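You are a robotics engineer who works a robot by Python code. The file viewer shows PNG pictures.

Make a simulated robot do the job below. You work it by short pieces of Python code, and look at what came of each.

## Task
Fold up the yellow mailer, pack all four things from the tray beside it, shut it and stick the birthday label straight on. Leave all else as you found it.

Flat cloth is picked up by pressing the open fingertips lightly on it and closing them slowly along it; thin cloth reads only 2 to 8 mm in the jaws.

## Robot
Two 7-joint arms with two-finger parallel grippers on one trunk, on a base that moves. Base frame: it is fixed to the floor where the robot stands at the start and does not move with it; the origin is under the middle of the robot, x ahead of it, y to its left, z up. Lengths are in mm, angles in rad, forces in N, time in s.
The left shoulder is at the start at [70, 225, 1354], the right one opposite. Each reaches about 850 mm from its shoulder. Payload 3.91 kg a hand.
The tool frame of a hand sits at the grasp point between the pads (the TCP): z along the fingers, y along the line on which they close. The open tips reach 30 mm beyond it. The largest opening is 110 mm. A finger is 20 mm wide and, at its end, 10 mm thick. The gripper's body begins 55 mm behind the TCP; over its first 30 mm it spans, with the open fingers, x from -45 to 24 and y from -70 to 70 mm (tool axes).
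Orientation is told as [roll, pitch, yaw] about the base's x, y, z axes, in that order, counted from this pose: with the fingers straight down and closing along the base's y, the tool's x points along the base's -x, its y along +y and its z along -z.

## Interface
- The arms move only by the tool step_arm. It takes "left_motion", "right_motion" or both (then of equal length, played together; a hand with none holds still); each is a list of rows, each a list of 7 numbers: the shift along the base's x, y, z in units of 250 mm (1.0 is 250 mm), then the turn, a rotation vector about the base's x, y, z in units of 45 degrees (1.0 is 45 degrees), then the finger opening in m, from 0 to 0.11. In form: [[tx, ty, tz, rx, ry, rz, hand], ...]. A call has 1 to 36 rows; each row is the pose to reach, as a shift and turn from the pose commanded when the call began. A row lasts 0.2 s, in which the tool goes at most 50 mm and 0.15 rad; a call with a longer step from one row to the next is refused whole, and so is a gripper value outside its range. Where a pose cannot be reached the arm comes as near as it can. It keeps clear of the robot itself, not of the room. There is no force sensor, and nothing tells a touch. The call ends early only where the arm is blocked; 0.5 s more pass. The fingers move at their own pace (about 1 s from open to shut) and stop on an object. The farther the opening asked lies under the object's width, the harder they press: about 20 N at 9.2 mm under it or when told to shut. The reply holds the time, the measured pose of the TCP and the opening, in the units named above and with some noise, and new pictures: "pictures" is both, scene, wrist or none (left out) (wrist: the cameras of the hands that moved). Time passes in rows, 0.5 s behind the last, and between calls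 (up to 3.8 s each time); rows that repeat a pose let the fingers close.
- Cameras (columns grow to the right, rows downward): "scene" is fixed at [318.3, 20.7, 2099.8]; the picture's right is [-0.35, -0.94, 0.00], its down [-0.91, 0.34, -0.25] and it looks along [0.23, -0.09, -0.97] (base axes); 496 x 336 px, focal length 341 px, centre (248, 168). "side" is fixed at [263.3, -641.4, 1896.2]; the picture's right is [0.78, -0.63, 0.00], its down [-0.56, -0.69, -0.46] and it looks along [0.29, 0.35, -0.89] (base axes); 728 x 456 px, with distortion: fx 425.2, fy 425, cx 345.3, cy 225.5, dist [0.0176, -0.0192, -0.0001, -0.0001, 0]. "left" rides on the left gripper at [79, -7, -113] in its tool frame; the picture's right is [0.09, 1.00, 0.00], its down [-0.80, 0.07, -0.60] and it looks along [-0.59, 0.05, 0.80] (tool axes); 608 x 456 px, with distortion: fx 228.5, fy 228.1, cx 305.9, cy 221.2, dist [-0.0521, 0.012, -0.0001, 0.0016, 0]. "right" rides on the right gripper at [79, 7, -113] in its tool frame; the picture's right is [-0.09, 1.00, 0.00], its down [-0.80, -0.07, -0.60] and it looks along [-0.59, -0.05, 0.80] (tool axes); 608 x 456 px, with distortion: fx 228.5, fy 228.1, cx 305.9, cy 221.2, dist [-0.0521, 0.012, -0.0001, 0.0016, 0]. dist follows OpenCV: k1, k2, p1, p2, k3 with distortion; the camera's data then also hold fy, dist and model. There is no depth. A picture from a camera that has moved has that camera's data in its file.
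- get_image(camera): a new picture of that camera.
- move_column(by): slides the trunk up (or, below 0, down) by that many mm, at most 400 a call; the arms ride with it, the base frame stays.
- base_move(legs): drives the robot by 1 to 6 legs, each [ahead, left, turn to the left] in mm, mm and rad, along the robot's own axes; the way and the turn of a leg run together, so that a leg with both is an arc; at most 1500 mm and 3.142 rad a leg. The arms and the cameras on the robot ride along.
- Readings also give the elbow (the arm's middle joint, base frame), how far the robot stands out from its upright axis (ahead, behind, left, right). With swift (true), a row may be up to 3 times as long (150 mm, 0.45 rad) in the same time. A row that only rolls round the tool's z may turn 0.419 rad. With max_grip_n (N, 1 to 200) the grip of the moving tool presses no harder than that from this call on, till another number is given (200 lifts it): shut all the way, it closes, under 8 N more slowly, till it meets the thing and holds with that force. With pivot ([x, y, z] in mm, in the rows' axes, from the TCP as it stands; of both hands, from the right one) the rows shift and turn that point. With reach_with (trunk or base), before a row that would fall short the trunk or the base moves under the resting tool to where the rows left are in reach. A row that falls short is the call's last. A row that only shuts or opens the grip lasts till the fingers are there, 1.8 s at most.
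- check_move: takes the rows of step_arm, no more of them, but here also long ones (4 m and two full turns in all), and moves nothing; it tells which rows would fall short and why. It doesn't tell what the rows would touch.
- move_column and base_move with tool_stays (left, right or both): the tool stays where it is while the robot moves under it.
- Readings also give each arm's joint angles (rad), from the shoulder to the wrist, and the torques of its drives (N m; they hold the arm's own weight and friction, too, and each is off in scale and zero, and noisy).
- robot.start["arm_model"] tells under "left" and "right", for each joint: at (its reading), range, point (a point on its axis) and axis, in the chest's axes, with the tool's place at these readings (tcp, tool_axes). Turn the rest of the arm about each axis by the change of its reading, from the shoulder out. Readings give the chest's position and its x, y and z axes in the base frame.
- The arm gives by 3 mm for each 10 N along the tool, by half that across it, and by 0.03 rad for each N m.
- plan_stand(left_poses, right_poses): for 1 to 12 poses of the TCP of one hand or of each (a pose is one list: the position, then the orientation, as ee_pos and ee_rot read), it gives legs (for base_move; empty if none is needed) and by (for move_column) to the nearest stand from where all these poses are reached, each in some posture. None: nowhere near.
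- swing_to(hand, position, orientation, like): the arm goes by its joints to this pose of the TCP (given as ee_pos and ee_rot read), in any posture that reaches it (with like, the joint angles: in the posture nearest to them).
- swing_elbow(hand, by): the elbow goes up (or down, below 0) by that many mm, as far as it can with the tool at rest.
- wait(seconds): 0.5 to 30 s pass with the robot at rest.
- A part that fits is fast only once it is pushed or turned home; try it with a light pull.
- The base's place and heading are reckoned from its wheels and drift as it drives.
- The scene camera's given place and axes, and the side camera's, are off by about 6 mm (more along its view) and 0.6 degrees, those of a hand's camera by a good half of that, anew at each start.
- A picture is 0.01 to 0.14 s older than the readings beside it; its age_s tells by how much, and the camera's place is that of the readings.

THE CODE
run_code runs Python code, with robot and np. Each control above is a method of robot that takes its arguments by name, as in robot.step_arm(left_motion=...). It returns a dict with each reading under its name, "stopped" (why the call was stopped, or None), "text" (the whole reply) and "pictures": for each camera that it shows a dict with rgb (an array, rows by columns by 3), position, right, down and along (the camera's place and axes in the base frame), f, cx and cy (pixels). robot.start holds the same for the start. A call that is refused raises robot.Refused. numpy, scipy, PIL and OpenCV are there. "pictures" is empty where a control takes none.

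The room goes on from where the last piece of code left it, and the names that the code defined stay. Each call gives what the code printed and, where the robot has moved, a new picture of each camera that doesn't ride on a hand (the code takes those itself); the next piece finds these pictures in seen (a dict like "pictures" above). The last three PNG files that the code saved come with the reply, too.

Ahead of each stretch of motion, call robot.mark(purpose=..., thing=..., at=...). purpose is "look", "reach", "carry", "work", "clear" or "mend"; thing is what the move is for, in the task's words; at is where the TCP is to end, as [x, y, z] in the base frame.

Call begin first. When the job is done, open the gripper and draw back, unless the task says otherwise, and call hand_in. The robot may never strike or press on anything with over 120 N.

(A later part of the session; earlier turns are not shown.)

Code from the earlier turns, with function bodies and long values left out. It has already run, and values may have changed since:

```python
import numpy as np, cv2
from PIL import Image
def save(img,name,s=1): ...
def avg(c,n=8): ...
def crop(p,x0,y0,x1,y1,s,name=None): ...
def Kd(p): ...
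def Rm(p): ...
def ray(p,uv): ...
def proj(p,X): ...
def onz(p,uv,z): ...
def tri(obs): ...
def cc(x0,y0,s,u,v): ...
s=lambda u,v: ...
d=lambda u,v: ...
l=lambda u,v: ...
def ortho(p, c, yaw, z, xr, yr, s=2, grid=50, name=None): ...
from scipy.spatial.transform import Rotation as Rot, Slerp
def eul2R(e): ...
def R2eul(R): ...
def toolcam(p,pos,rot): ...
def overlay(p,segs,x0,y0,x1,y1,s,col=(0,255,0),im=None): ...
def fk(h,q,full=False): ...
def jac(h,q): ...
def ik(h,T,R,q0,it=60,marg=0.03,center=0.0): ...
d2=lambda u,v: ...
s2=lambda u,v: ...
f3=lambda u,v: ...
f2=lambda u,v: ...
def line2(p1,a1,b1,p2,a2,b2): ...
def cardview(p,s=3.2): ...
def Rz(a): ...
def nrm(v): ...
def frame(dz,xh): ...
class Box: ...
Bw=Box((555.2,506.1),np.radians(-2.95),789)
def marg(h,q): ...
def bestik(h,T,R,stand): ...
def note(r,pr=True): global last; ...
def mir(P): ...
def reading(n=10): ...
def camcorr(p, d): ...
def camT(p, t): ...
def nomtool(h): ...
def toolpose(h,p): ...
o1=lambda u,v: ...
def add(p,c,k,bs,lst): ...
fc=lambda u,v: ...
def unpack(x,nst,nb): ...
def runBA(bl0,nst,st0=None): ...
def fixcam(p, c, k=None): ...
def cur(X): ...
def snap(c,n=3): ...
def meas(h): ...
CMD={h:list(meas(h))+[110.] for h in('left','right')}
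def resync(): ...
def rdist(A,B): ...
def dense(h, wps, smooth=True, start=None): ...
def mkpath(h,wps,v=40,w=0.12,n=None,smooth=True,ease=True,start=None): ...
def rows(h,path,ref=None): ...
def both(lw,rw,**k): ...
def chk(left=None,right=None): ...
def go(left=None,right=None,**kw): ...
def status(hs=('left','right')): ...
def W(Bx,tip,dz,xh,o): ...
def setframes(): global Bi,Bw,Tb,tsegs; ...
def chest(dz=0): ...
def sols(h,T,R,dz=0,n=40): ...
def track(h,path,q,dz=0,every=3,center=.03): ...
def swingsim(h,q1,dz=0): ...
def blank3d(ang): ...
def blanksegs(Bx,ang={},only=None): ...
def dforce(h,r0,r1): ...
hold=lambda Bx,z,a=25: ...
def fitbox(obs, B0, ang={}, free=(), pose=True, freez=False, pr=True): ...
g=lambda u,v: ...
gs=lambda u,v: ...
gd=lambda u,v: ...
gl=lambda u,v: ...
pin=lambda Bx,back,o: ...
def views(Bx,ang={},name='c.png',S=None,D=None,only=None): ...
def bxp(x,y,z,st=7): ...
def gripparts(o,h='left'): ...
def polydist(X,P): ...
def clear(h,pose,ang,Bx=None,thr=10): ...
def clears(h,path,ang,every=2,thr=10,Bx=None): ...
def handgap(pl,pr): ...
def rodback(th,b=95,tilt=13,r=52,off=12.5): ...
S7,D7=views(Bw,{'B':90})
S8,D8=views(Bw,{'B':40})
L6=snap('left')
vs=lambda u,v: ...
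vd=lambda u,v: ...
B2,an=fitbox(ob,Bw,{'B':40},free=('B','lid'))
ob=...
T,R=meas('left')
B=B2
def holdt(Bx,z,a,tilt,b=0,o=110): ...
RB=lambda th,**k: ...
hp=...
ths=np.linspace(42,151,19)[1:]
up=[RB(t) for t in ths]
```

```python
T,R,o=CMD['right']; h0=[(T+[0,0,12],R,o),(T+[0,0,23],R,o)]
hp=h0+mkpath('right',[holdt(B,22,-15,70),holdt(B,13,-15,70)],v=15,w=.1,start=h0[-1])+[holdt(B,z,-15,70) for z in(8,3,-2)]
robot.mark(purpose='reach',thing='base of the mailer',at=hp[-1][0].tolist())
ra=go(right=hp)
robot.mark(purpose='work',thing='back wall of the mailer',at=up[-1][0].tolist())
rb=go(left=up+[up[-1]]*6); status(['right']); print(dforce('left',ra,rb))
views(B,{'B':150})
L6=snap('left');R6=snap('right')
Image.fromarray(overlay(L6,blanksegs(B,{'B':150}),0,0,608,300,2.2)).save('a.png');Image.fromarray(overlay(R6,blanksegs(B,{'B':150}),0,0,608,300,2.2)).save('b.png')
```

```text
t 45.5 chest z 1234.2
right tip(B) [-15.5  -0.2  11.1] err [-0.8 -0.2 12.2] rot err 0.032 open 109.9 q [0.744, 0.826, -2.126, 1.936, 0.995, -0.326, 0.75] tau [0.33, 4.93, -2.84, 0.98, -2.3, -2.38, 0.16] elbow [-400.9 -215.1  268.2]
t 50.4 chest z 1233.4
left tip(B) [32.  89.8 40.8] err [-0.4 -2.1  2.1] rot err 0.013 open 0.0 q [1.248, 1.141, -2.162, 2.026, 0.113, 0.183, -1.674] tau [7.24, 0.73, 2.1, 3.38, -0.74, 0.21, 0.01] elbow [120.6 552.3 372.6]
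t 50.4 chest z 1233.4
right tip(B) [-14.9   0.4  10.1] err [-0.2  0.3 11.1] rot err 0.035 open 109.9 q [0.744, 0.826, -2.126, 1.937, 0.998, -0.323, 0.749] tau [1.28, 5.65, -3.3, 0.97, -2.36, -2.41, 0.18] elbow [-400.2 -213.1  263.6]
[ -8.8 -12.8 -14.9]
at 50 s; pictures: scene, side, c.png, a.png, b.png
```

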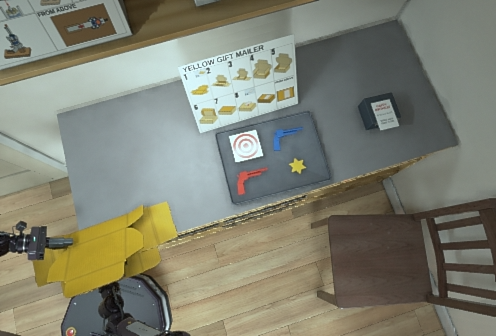

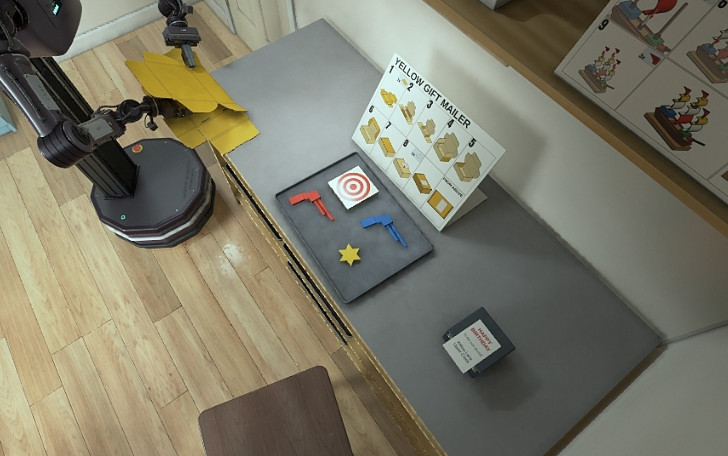

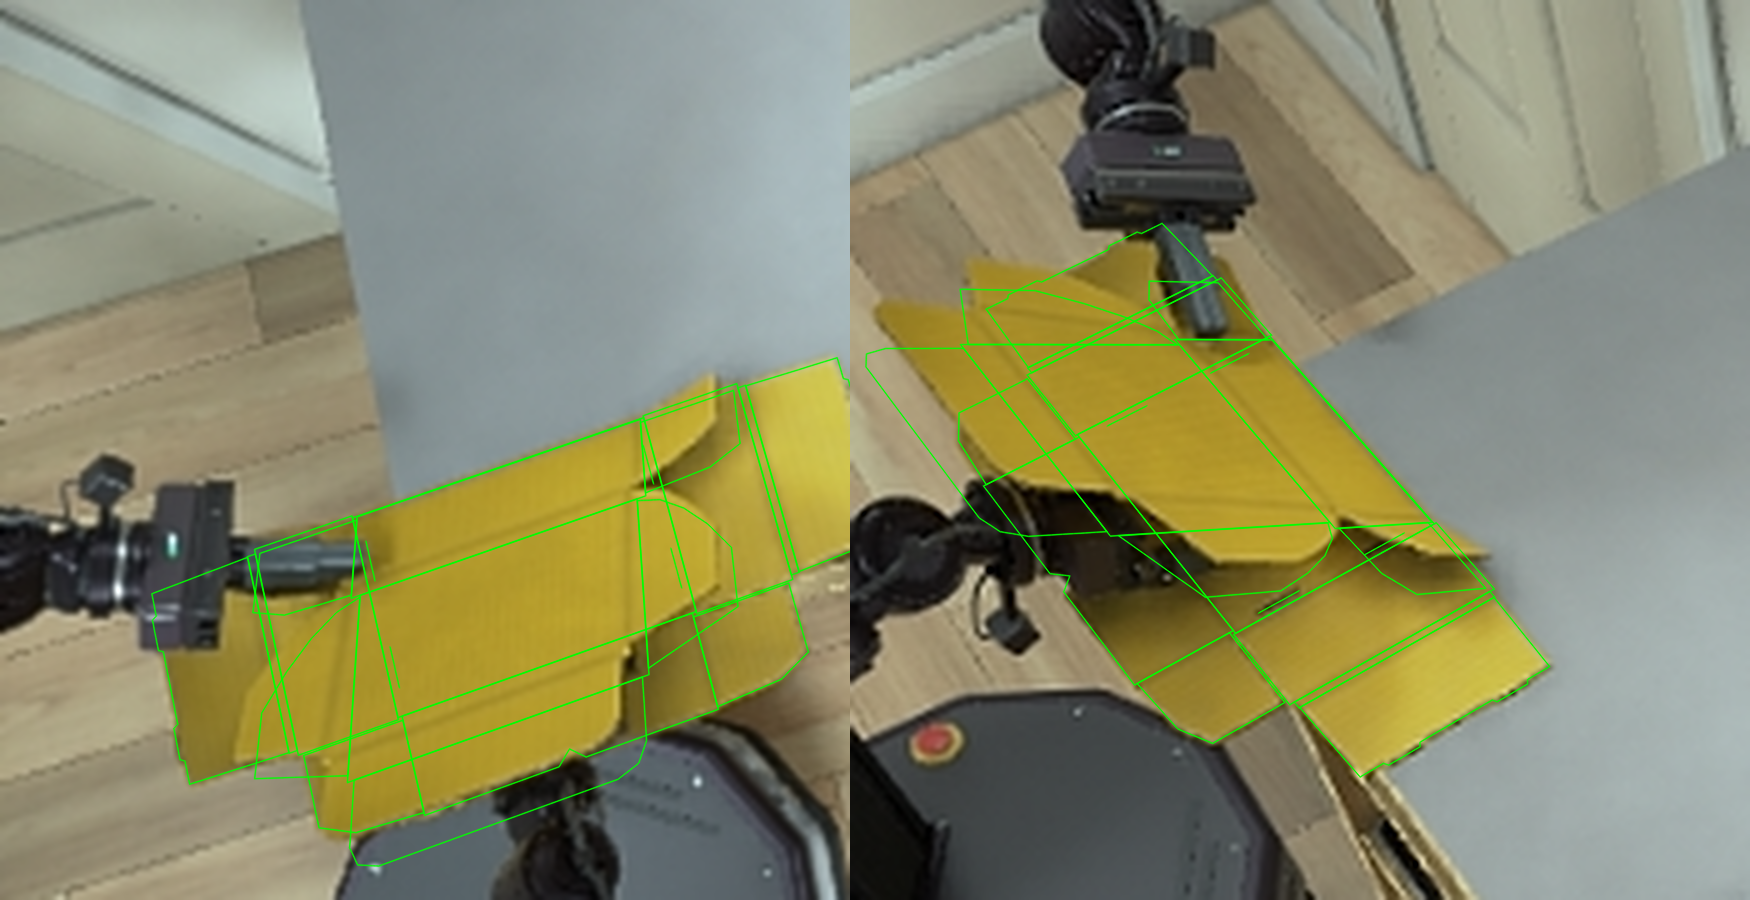

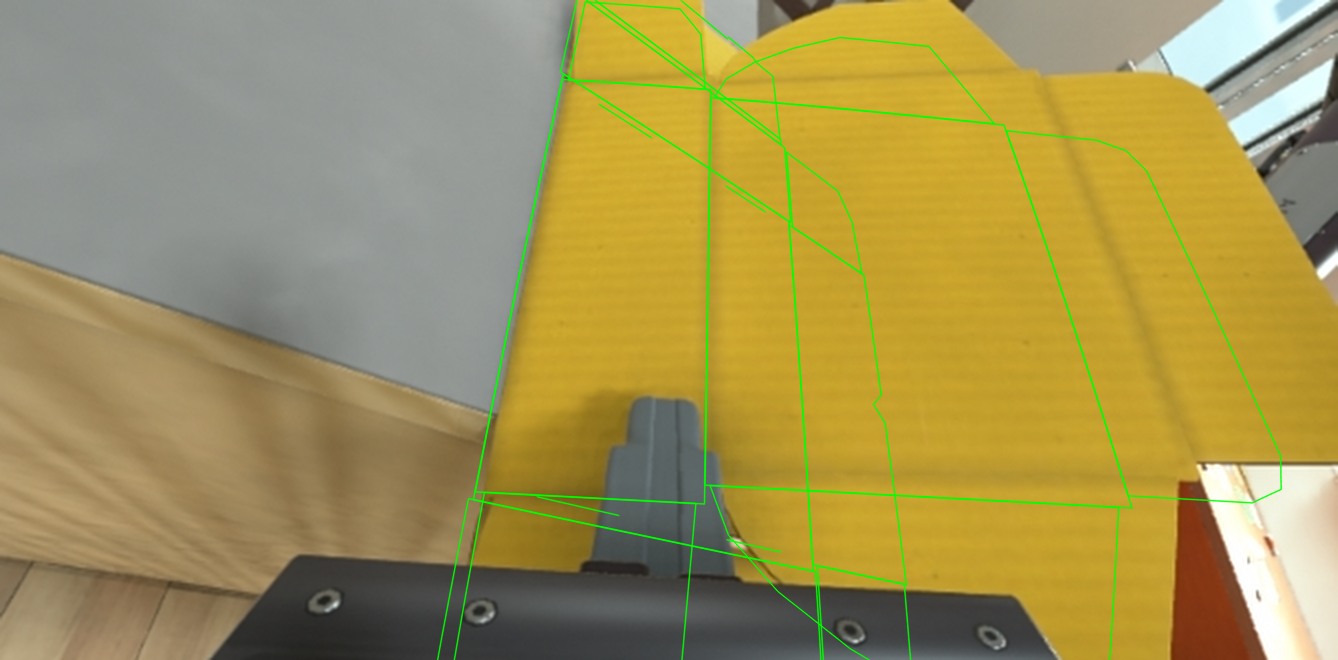

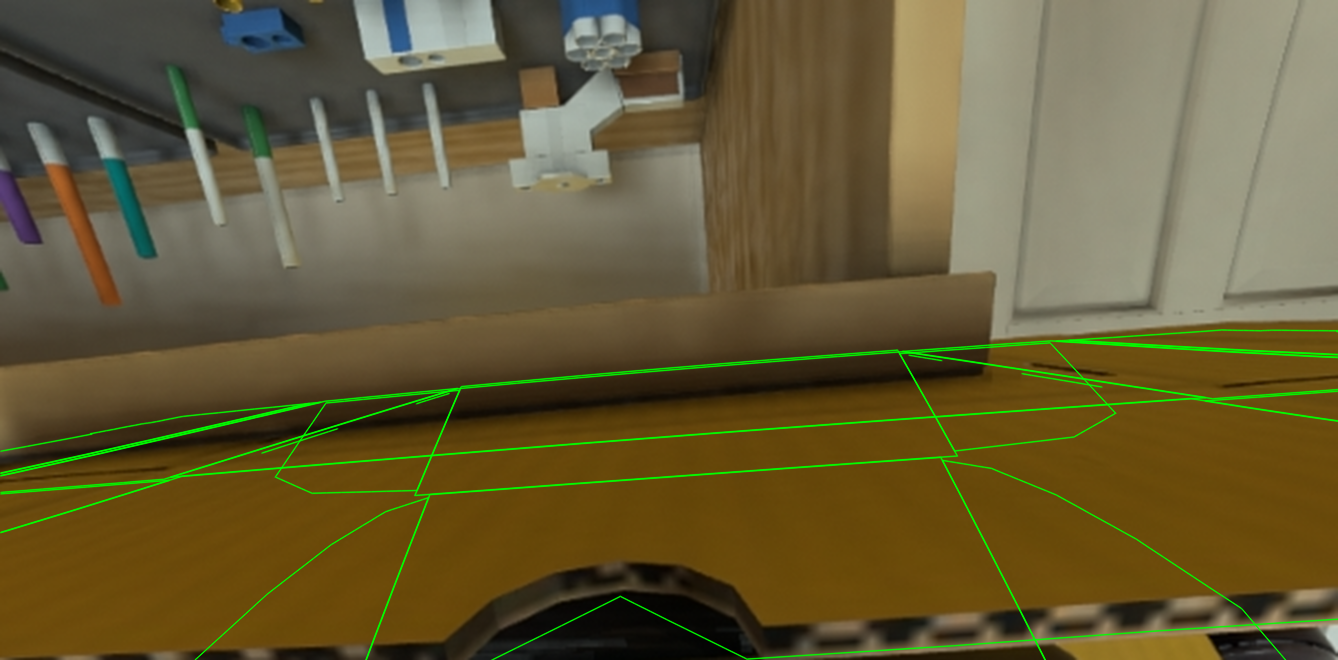

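```python
S9=snap('scene',8);D9=snap('side',8)
ob=[(S9,'wL',(270,167),vs(235,760)),(S9,'wR',(270,-167),vs(718,585)),(D9,'wL',(270,167),vd(968,260)),(D9,'wR',(270,-167),vd(1215,558)),(S9,'B',(150,-105),vs(640,484)),(D9,'B',(150,-105),vd(1336,518)),(S9,'lid',(298,-100),vs(627,648))]
_,an=fitbox(ob,B,{'B':145},free=('B','lid'),pose=False)
ob=[(S9,'eBR',(79,-182),vs(716,374)),(D9,'eBR',(79,-182),vd(1490,553)),(S9,'eBR',(131.5,-182),vs(717,420))]
_,an=fitbox(ob,B,an,free=('eBR',),pose=False); print(B.l(tri([(S9,vs(716,374)),(D9,vd(1490,553))])[0]))
Image.fromarray(np.hstack([crop(S9,115,195,165,245,16),crop(D9,205,90,265,140,16)])).save('a.png')
Image.fromarray(np.hstack([overlay(S9,blanksegs(B,an),115,195,165,245,16),overlay(D9,blanksegs(B,an),205,90,265,140,16)])).save('b.png')
```

```text
c [534.2 485.7 802.8] yaw -1.13 in Tb [ 46.2 -80.7   2.5] 1.99 {'B': 145.3, 'lid': -4.7} res [0.7 1.  1.5 0.5 1.8 0.7 0.7]
c [534.2 485.7 802.8] yaw -1.13 in Tb [ 46.2 -80.7   2.5] 1.99 {'B': 145.3, 'lid': -4.7, 'eBR': -19.3} res [0.6 0.7 0.5]
[  84.6 -178.1   22.4]
at 50 s; pictures: a.png, b.png
```

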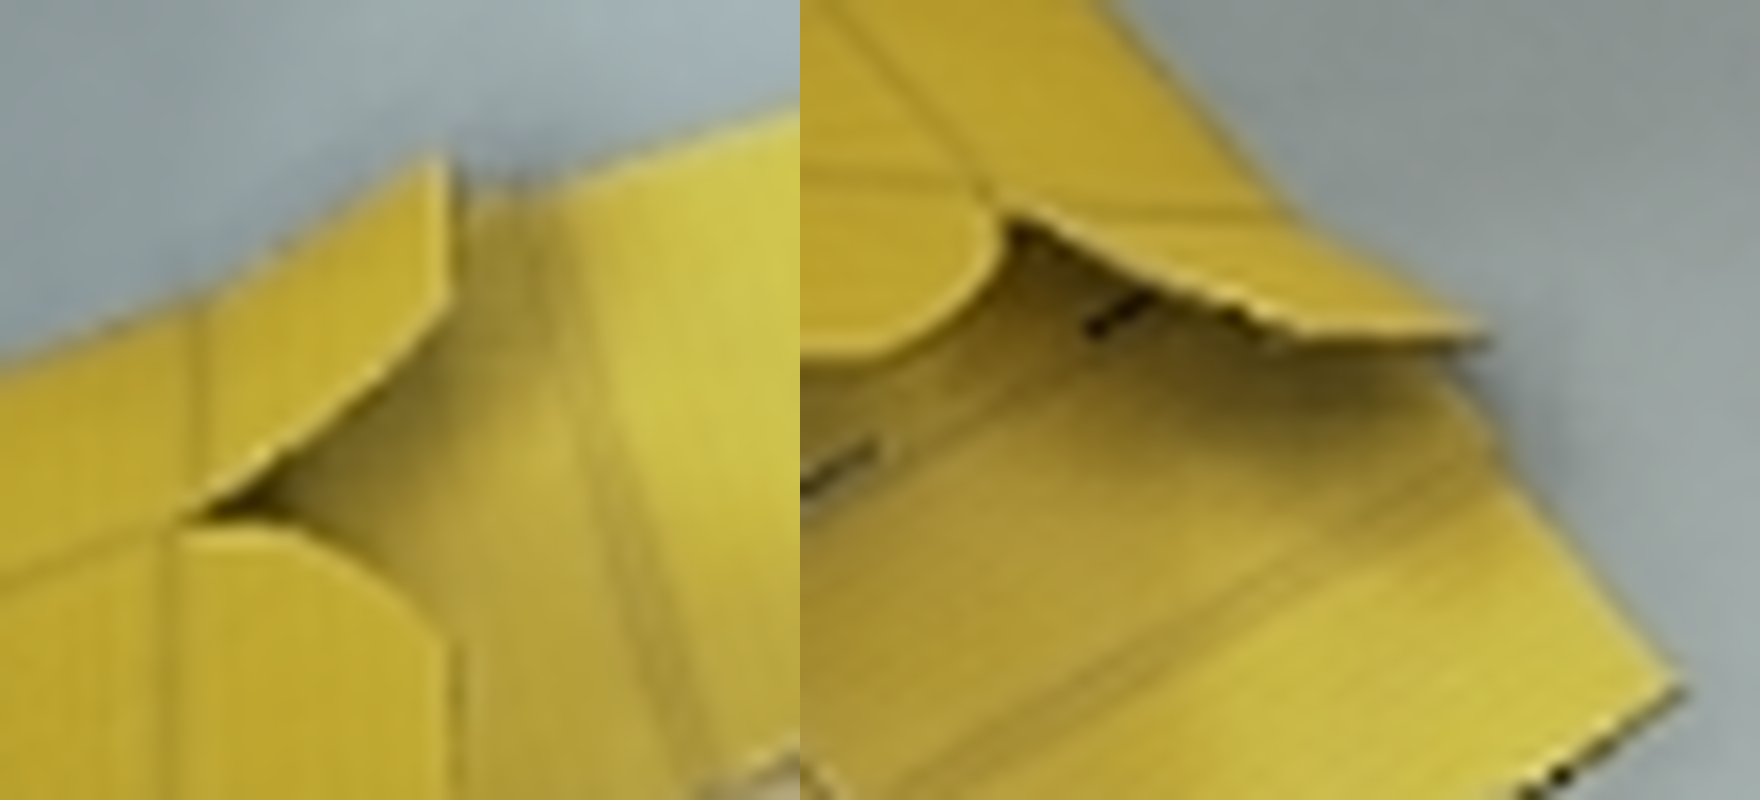

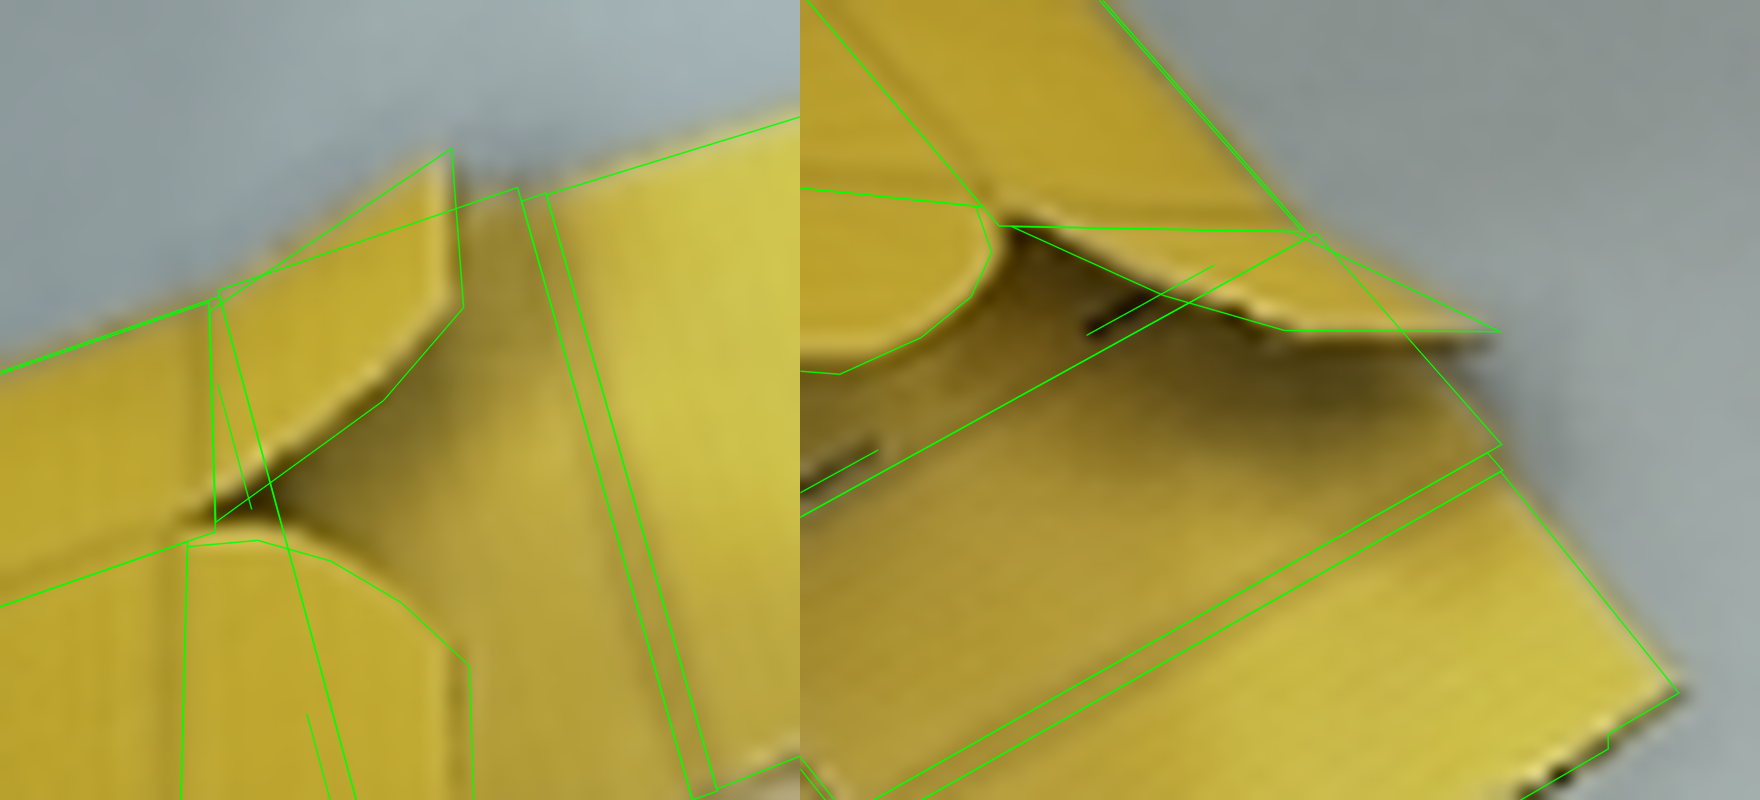

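```python
robot.mark(purpose='clear',thing='back wall of the mailer',at=RB(60)[0].tolist())
rd=go([RB(t) for t in np.linspace(151,62,14)[1:]])
S8,D8=views(B,{'B':65})
L6=snap('left')
Image.fromarray(overlay(L6,blanksegs(B,{'B':65}),0,0,608,300,2.2)).save('a.png')
```

```text
t 53.6 chest z 1233.5
left tip(B) [111.6  91.   47.9] err [-2.1 -1.   3.4] rot err 0.003 open 0.0 q [0.592, 0.944, -1.648, 1.442, 0.696, 0.826, -0.009] tau [13.8, 6.96, 5.48, 3.14, 1.41, 0.17, 0.04] elbow [ 80.9 534.7 270.9]
at 54 s; pictures: scene, side, c.png, a.png
```

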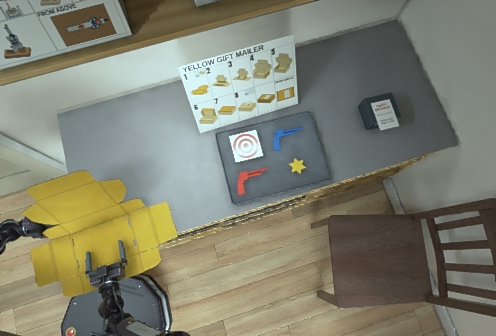

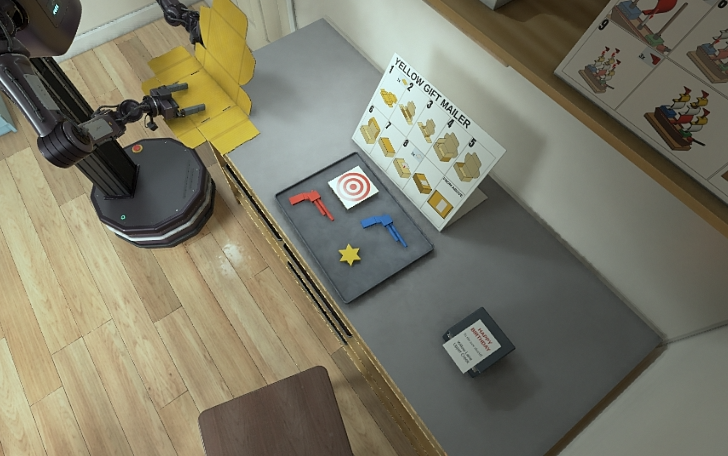

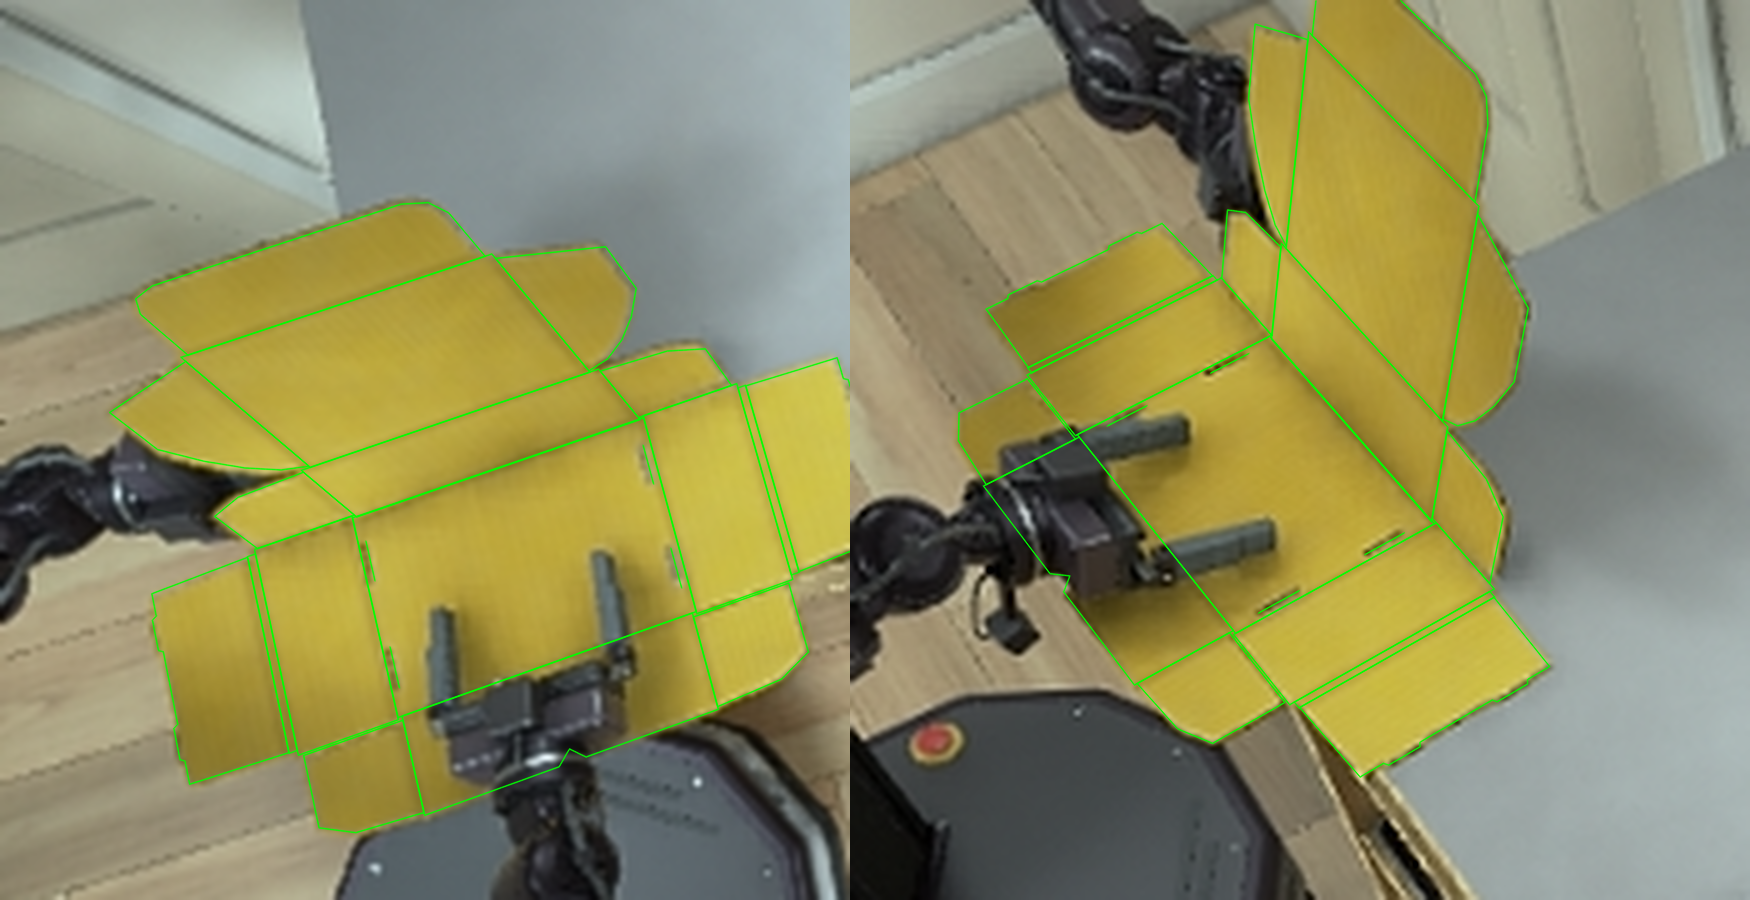

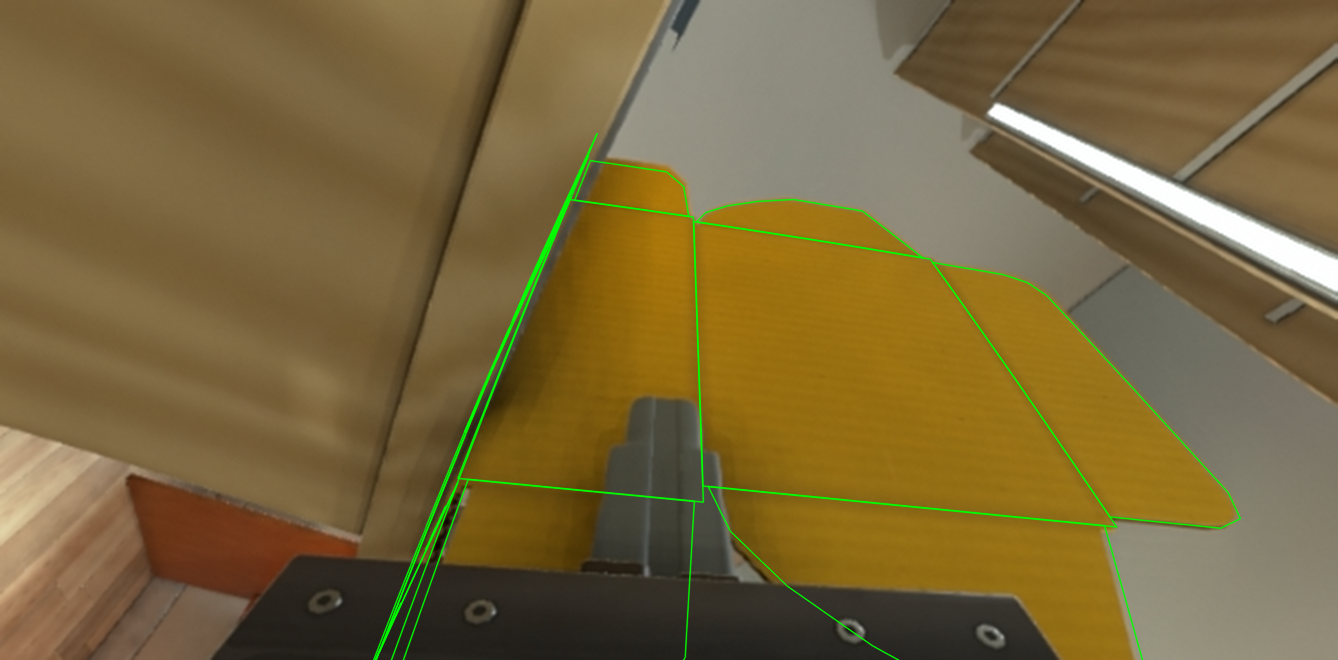

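```python
rd=go([RB(t) for t in np.linspace(62,42,4)[1:]])
S8,D8=views(B,{'B':65})
L6=snap('left')
Image.fromarray(overlay(L6,blanksegs(B,{'B':65}),0,0,608,300,2.2)).save('a.png')
```

```text
t 54.7 chest z 1233.5
left tip(B) [123.6  90.   31.3] err [-3.  -2.1  2.2] rot err 0.008 open 0.0 q [0.44, 0.846, -1.463, 1.302, 0.712, 0.922, 0.347] tau [13.87, 8.15, 4.72, 2.82, 1.35, 0.04, -0.07] elbow [ 59.2 529.  237.2]
at 55 s; pictures: scene, side, c.png, a.png
```

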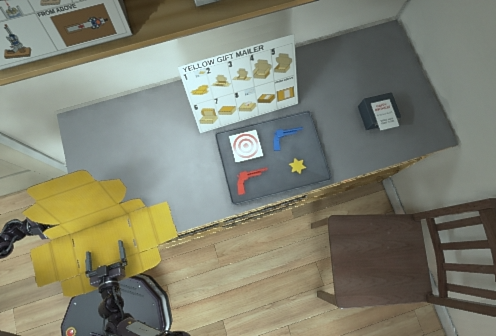

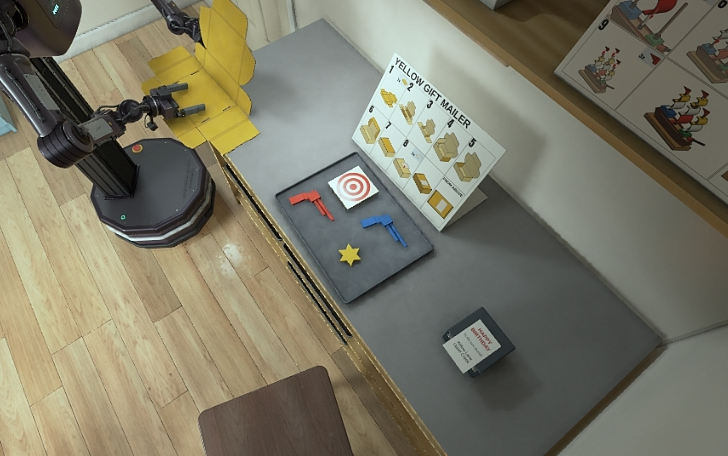

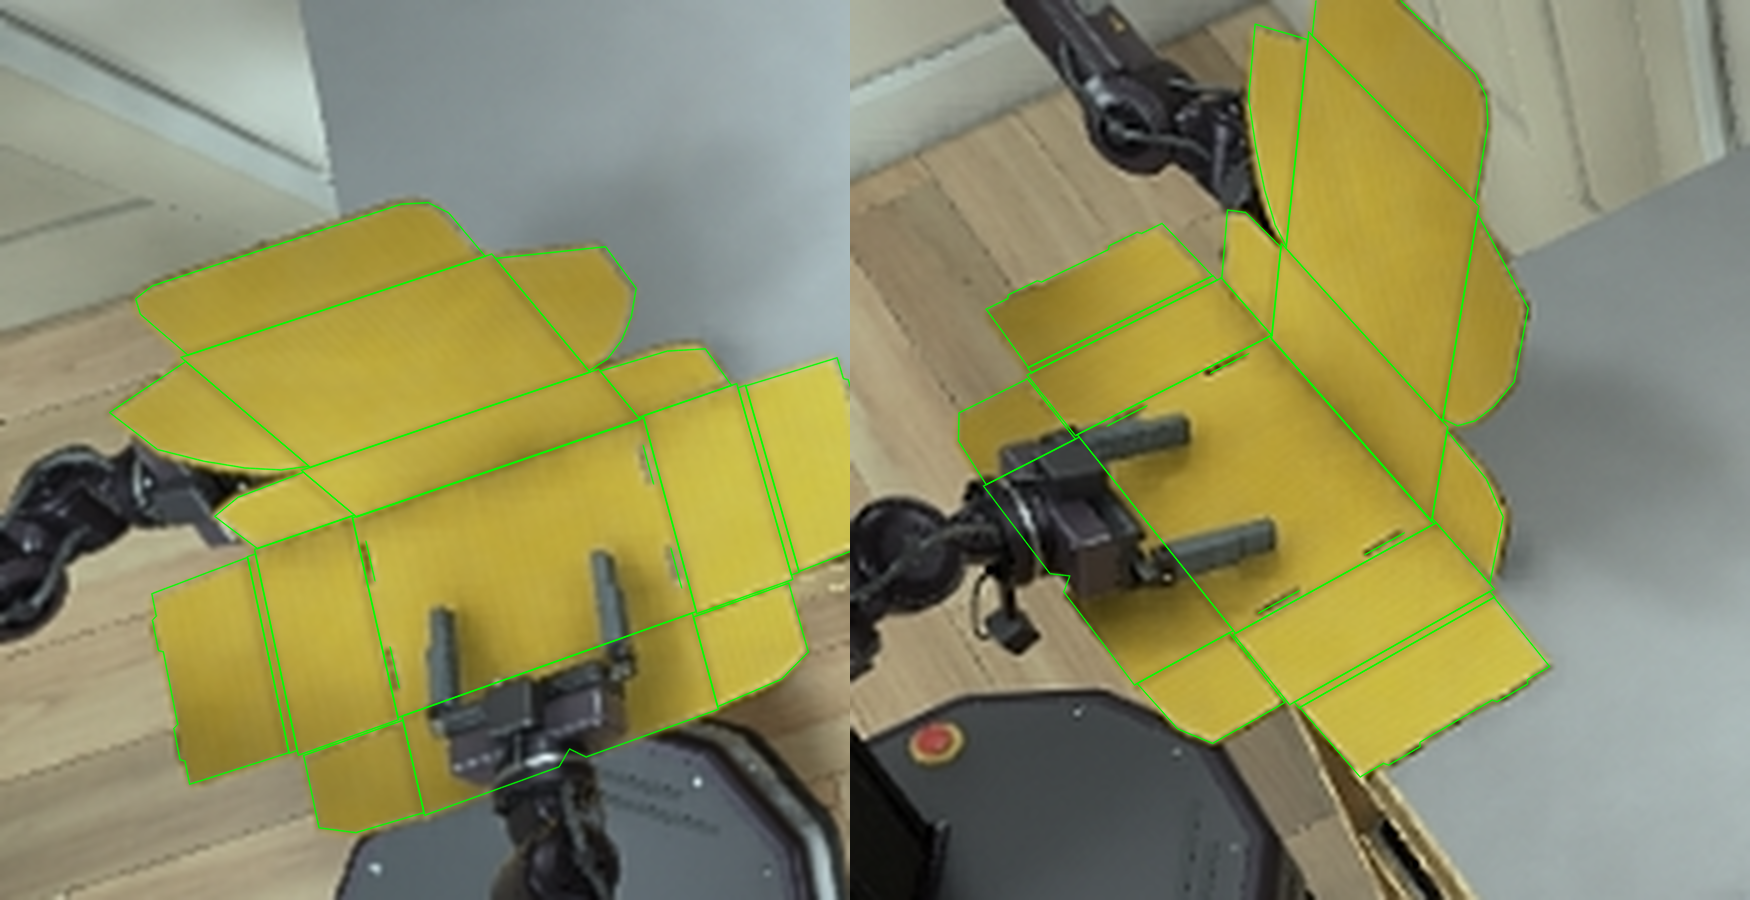

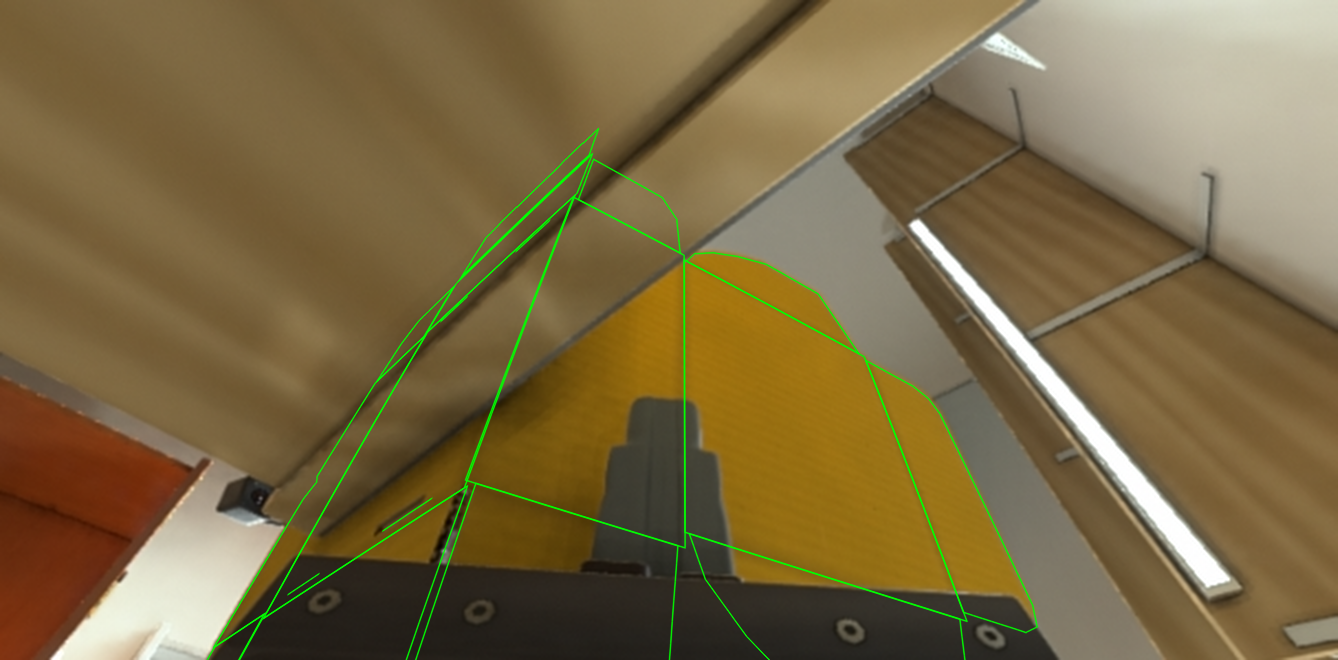

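```python
def earframe(wall,sg,th,psi):
    # returns hinge foot, x (along hinge, up the wall), e (along the ear), n (ear's inner normal), box frame
    sa=1 if wall=='B' else -1; t=np.radians(th); p=np.radians(psi)
    x=np.array([sa*np.cos(t),0,np.sin(t)]); nw=np.array([-sa*np.sin(t),0,np.cos(t)]); y=np.array([0,sg,0.])
    return np.array([76*sa,109*sg,-.5]),x,np.cos(p)*y+np.sin(p)*nw,-np.sin(p)*y+np.cos(p)*nw
def eartip(wall,sg,th,psi,r=28,rho=50,off=13):
    f,x,e,n=earframe(wall,sg,th,psi); return f+r*x+rho*e-off*n
def ear_BL(psi,off=13):
    f,x,e,n=earframe('B',1,65,min(psi,90)); chi=np.radians(np.interp(psi,[0,45,90],[28,42,64]))
    dz=-np.cos(chi)*e-np.sin(chi)*x+n*np.interp(psi,[0,90],[.12,.2]); xh=-np.cos(chi)*x+np.sin(chi)*e
    if psi>90: dz=dz+np.array([.12,0,0])*(psi-90)/80
    return W(B,eartip('B',1,65,psi,off=off),dz,xh,0)
ent=mkpath('left',[W(B,(128,160,22),(-.1,-1,0),(.3,0,-1),0),ear_BL(0,off=24)],v=30,w=.13)
ps=np.linspace(0,172,23); sw=[ear_BL(p) for p in ps]
sw2=mkpath('left',sw,start=ent[-1],v=12,w=.11,ease=False); print(len(ent),len(sw2))
clears('left',ent,{'B':65},every=1,thr=8)
clears('left',sw,lambda i:{'B':65,'eBL':ps[i]},every=2,thr=12)
print([round(handgap(p,holdt(B,10,-15,71))) for p in sw[::3]])
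chk(left=ent+sw); track('left',ent+sw,last['left_joint angles'],every=5);
```

```text
13 22
left 1 [127.7 125.7  26.1] {'rail:iL': 3}
left 2 [127.9 142.2  24.7] {'rail:iL': 5}
left 3 [127.9 155.3  23.2] {'rail:iL': 6}
left 4 [128.  160.   21.8] {'rail:iL': 8}
left 5 [127.2 160.1  20. ] {'rail:iL': 8}
left 0 [ 99.6 159.   19.4] {'fin-:eBL': 0}
left 2 [ 87.  160.7  25.3] {'fin-:eBL': 1}
left 4 [ 74.4 158.5  31.2] {'fin-:eBL': 1}
left 6 [ 62.8 152.7  36.6] {'fin-:eBL': 2}
left 8 [ 53.1 143.6  41.1] {'fin-:eBL': 2}
left 10 [ 45.9 132.   44.4] {'fin-:eBL': 2}
left 12 [ 41.8 118.6  46.3] {'fin-:eBL': 3}
left 14 [ 41.2 104.6  46.6] {'fin+:eBL': 11, 'fin-:eBL': 2}
left 16 [44.  90.9 45.3] {'fin+:eBL': 9, 'fin-:eBL': 1}
left 18 [50.  78.5 42.5] {'fin+:eBL': 7, 'fin-:eBL': 1}
left 20 [58.9 68.4 38.4] {'fin+:eBL': 6, 'fin-:eBL': 3}
left 22 [69.9 61.3 33.3] {'fin+:B': 10, 'fin+:eBL': 5, 'fin-:B': 11, 'fin-:eBL': 5}
[140, 125, 106, 86, 68, 57, 57, 68]
left hand would fall short: row 25, 26, 27, 28, 29, 30, 31, 32, 33, 34, 35, 36 (row 25: joint 5, 7 at its end (1 is at the shoulder); short by 11.0 mm and 0.157 rad; another posture of the arm reaches the last pose; with reach_with the robot looks for a place from which the rows are in reach)
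left 0 [0.4, 0.9, -1.41, 1.35, 0.64, 0.91, 0.37] err 0.0 marg 0.83 elbow [ 57.3 548.  244.6] w5 [113.9 380.7  20. ] w6 [157.3 324.3  -3.3]
left 5 [0.23, 1.13, -1.21, 1.59, 0.32, 0.78, 0.66] err 0.0 marg 0.92 elbow [ 47.8 605.  291.2] w5 [119.2 432.8  74.6] w6 [152.1 378.2  35.3]
left 10 [0.3, 1.22, -1.08, 1.71, -0.16, 0.63, 1.0] err 0.0 marg 0.80 elbow [ 57.4 612.4 317.1] w5 [155.7 413.  137.5] w6 [169.3 361.4  84.9]
left 15 [0.18, 1.33, -0.95, 2.01, -0.23, 0.22, 1.33] err 0.0 marg 0.51 elbow [ 50.5 632.2 345.9] w5 [116.  401.5 190.6] w6 [117.7 344.9 141.5]
left 20 [0.3, 1.13, -0.84, 2.29, -0.79, -0.63, 2.14] err 0.0 marg 0.22 elbow [ 60.2 597.6 298.4] w5 [ 67.2 313.4 270. ] w6 [ 33.6 264.2 224.5]
left 25 [0.3, 0.71, -0.65, 2.09, -1.34, -0.79, 2.78] err 35.2 marg 0.12 elbow [ 39.5 516.4 209.8] w5 [ 89.4 240.1 262.7] w6 [ 40.8 205.1 217.6]
left 30 [0.35, 0.57, -0.7, 2.0, -1.34, -0.95, 2.78] err 34.9 marg 0.12 elbow [ 33.9 476.6 190.9] w5 [ 81.3 201.8 253. ] w6 [ 28.5 166.1 213.5]
left 35 [0.44, 0.49, -0.75, 1.87, -1.34, -1.02, 2.78] err 29.2 marg 0.12 elbow [ 43.1 443.5 191.1] w5 [ 92.3 168.  248.6] w6 [ 39.3 132.7 209.1]
at 55 s; pictures: scene, side
```

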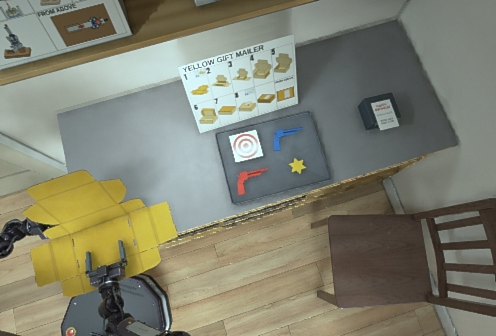

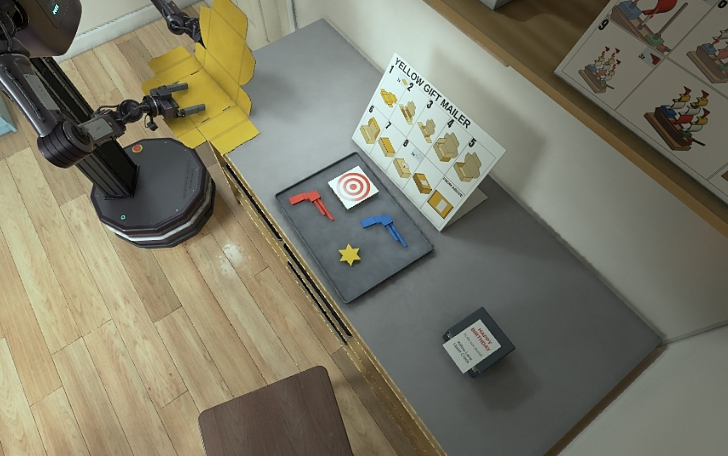

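```python
def touch(Bx,pt,n,dz,xh,o=0,gap=0,fin=None):
    # fingertip block placed so that its foremost corner along n lies in the plane through pt (centre of the tip over pt)
    R=frame(dz,xh); ys=[-o/2-10,o/2+10] if fin is None else [fin*o/2,fin*(o/2+10)]; yc=np.mean(ys)
    C=np.array([(x,y-yc,z) for x in(-10,10) for y in ys for z in(0,-8)])@R.T
    tip=np.array(pt,float)-n*((C@n).max()+gap)-R[:,1]*yc
    return W(Bx,tip,dz,xh,o)
def keyori(keys,s):
    ks=[k[0] for k in keys]; R=Slerp(ks,Rot.from_matrix([frame(k[1],k[2]) for k in keys]))(np.clip(s,ks[0],ks[-1])).as_matrix(); return R[:,2],R[:,0]
def ear_pose(wall,sg,th,psi,keys,r=28,rho=50,gap=0,Bx=None):
    f,x,e,n=earframe(wall,sg,th,psi); return touch(Bx or B,f+r*x+rho*e-1.7*n,n,*keyori(keys,psi),gap=gap)
kBL=[(0,(-.36,-.85,-.42),(-.1,.4,-.9)),(45,(-.05,-.62,-.8),(-.2,.8,-.6)),(90,(.1,-.33,-.95),(-.25,1,0)),(172,(.28,-.2,-.95),(-.45,1,0))]
ent=mkpath('left',[W(B,(135,150,28),(-.15,-1,-.05),(.5,0,-1),0),ear_pose('B',1,65,0,kBL,gap=10)],v=30,w=.13)
ps=np.linspace(0,172,23); sw=[ear_pose('B',1,65,p,kBL) for p in ps]
clears('left',ent,{'B':65},every=1,thr=8)
clears('left',sw,lambda i:{'B':65,'eBL':ps[i]},every=2,thr=12)
print([round(handgap(p,holdt(B,10,-15,71))) for p in sw[::3]])
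chk(left=ent+sw); track('left',ent+sw,last['left_joint angles'],every=5);
```

```text
left 0 [100.7 159.   18.9] {'fin+:eBL': 12, 'fin-:eBL': 2}
left 2 [ 88.4 161.1  24.6] {'fin+:eBL': 11, 'fin-:eBL': 2}
left 4 [ 76.  159.6  30.4] {'fin+:eBL': 11, 'fin-:eBL': 2}
left 6 [ 64.3 154.4  35.9] {'fin+:eBL': 10, 'fin-:eBL': 2}
left 8 [ 54.  145.5  40.7] {'fin+:eBL': 8, 'fin-:eBL': 2}
left 10 [ 46.1 133.3  44.3] {'fin+:eBL': 6, 'fin-:eBL': 2}
left 12 [ 41.8 118.4  46.3] {'fin+:eBL': 4, 'fin-:eBL': 2}
left 14 [ 41.9 102.5  46.3] {'fin+:eBL': 2, 'fin-:eBL': 2}
left 16 [44.5 90.  45.1] {'fin+:eBL': 2, 'fin-:eBL': 4}
left 18 [50.4 78.2 42.3] {'fin+:eBL': 2, 'fin-:eBL': 6}
left 20 [59.4 68.1 38.1] {'fin+:eBL': 2, 'fin-:eBL': 8}
left 22 [71.2 61.1 32.7] {'fin+:B': 9, 'fin+:eBL': 2, 'fin-:eBL': 9}
[139, 125, 108, 88, 69, 59, 56, 64]
every row is in reach
left 0 [0.42, 0.92, -1.43, 1.37, 0.62, 0.89, 0.35] err 0.0 marg 0.85 elbow [ 61.7 550.1 250.9] w5 [119.4 382.3  27. ] w6 [161.7 325.3   2.9]
left 5 [0.4, 1.19, -1.27, 1.64, 0.1, 0.72, 0.56] err 0.0 marg 0.87 elbow [ 64.7 603.2 313.9] w5 [150.9 419.1 113.1] w6 [175.2 364.9  67.4]
left 10 [0.46, 1.21, -1.13, 1.7, -0.41, 0.61, 0.81] err 0.0 marg 0.81 elbow [ 71.4 600.6 321.9] w5 [182.9 389.8 164.4] w6 [187.8 343.4 105.8]
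left 15 [0.36, 1.33, -1.0, 2.11, -0.47, 0.0, 1.11] err 0.0 marg 0.40 elbow [ 61.7 623.9 350.5] w5 [116.9 368.9 234.2] w6 [106.5 315.7 182.4]
left 20 [0.56, 1.05, -0.98, 2.25, -1.03, -0.57, 1.58] err 0.0 marg 0.27 elbow [ 86.9 563.  296.7] w5 [ 79.2 277.4 291.7] w6 [ 41.9 240.7 238. ]
left 25 [1.02, 0.73, -1.37, 2.13, -1.36, -0.68, 2.12] err 0.0 marg 0.11 elbow [137.1 445.8 309.8] w5 [ 46.6 175.  319.2] w6 [ 10.4 168.3 253.9]
left 30 [1.25, 0.55, -1.62, 1.99, -1.36, -0.65, 2.34] err 0.0 marg 0.11 elbow [150.6 380.7 346.1] w5 [ 30.5 123.  318.3] w6 [  4.3 125.2 248.1]
left 33 [1.31, 0.47, -1.68, 1.89, -1.36, -0.64, 2.39] err 0.0 marg 0.11 elbow [149.5 356.5 355.5] w5 [ 32.3  99.7 311. ] w6 [ 10.2 104.7 239.5]
at 55 s; pictures: scene, side
```

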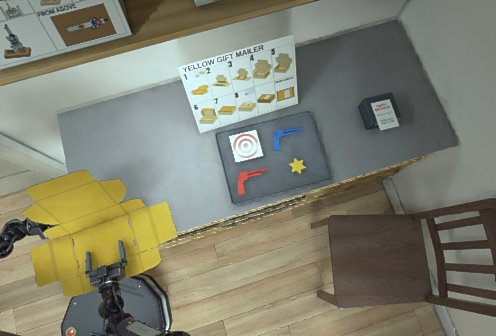

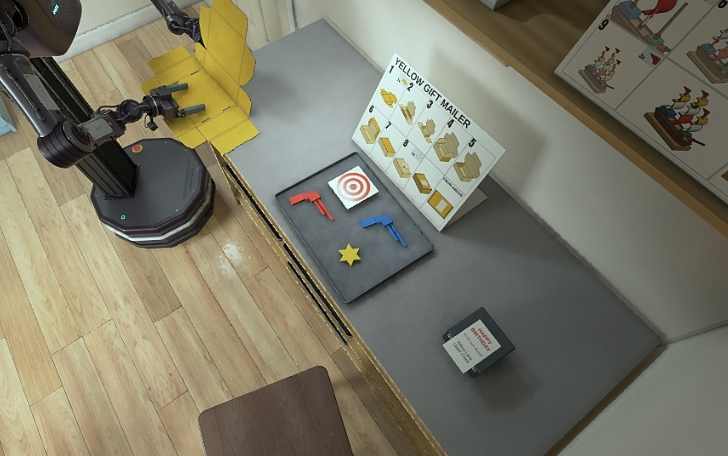

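```python
robot.mark(purpose='work',thing='left back ear of the mailer',at=sw[-1][0].tolist())
go(left=ent+sw+[sw[-1]]*2)
an={'B':62,'eBL':165}
S8,D8=views(B,an)
L6=snap('left')
Image.fromarray(overlay(L6,blanksegs(B,an),0,0,608,300,2.2)).save('a.png')
```

```text
t 62.7 chest z 1233.7
left tip(B) [71.1 58.8 33.8] err [-0.1 -2.2  1.1] rot err 0.004 open 0.0 q [1.395, 0.468, -1.785, 1.923, -1.288, -0.593, 2.429] tau [19.91, 0.72, 6.39, 1.38, 0.07, -0.49, -0.09] elbow [155.3 347.8 379.1]
at 63 s; pictures: scene, side, c.png, a.png
```

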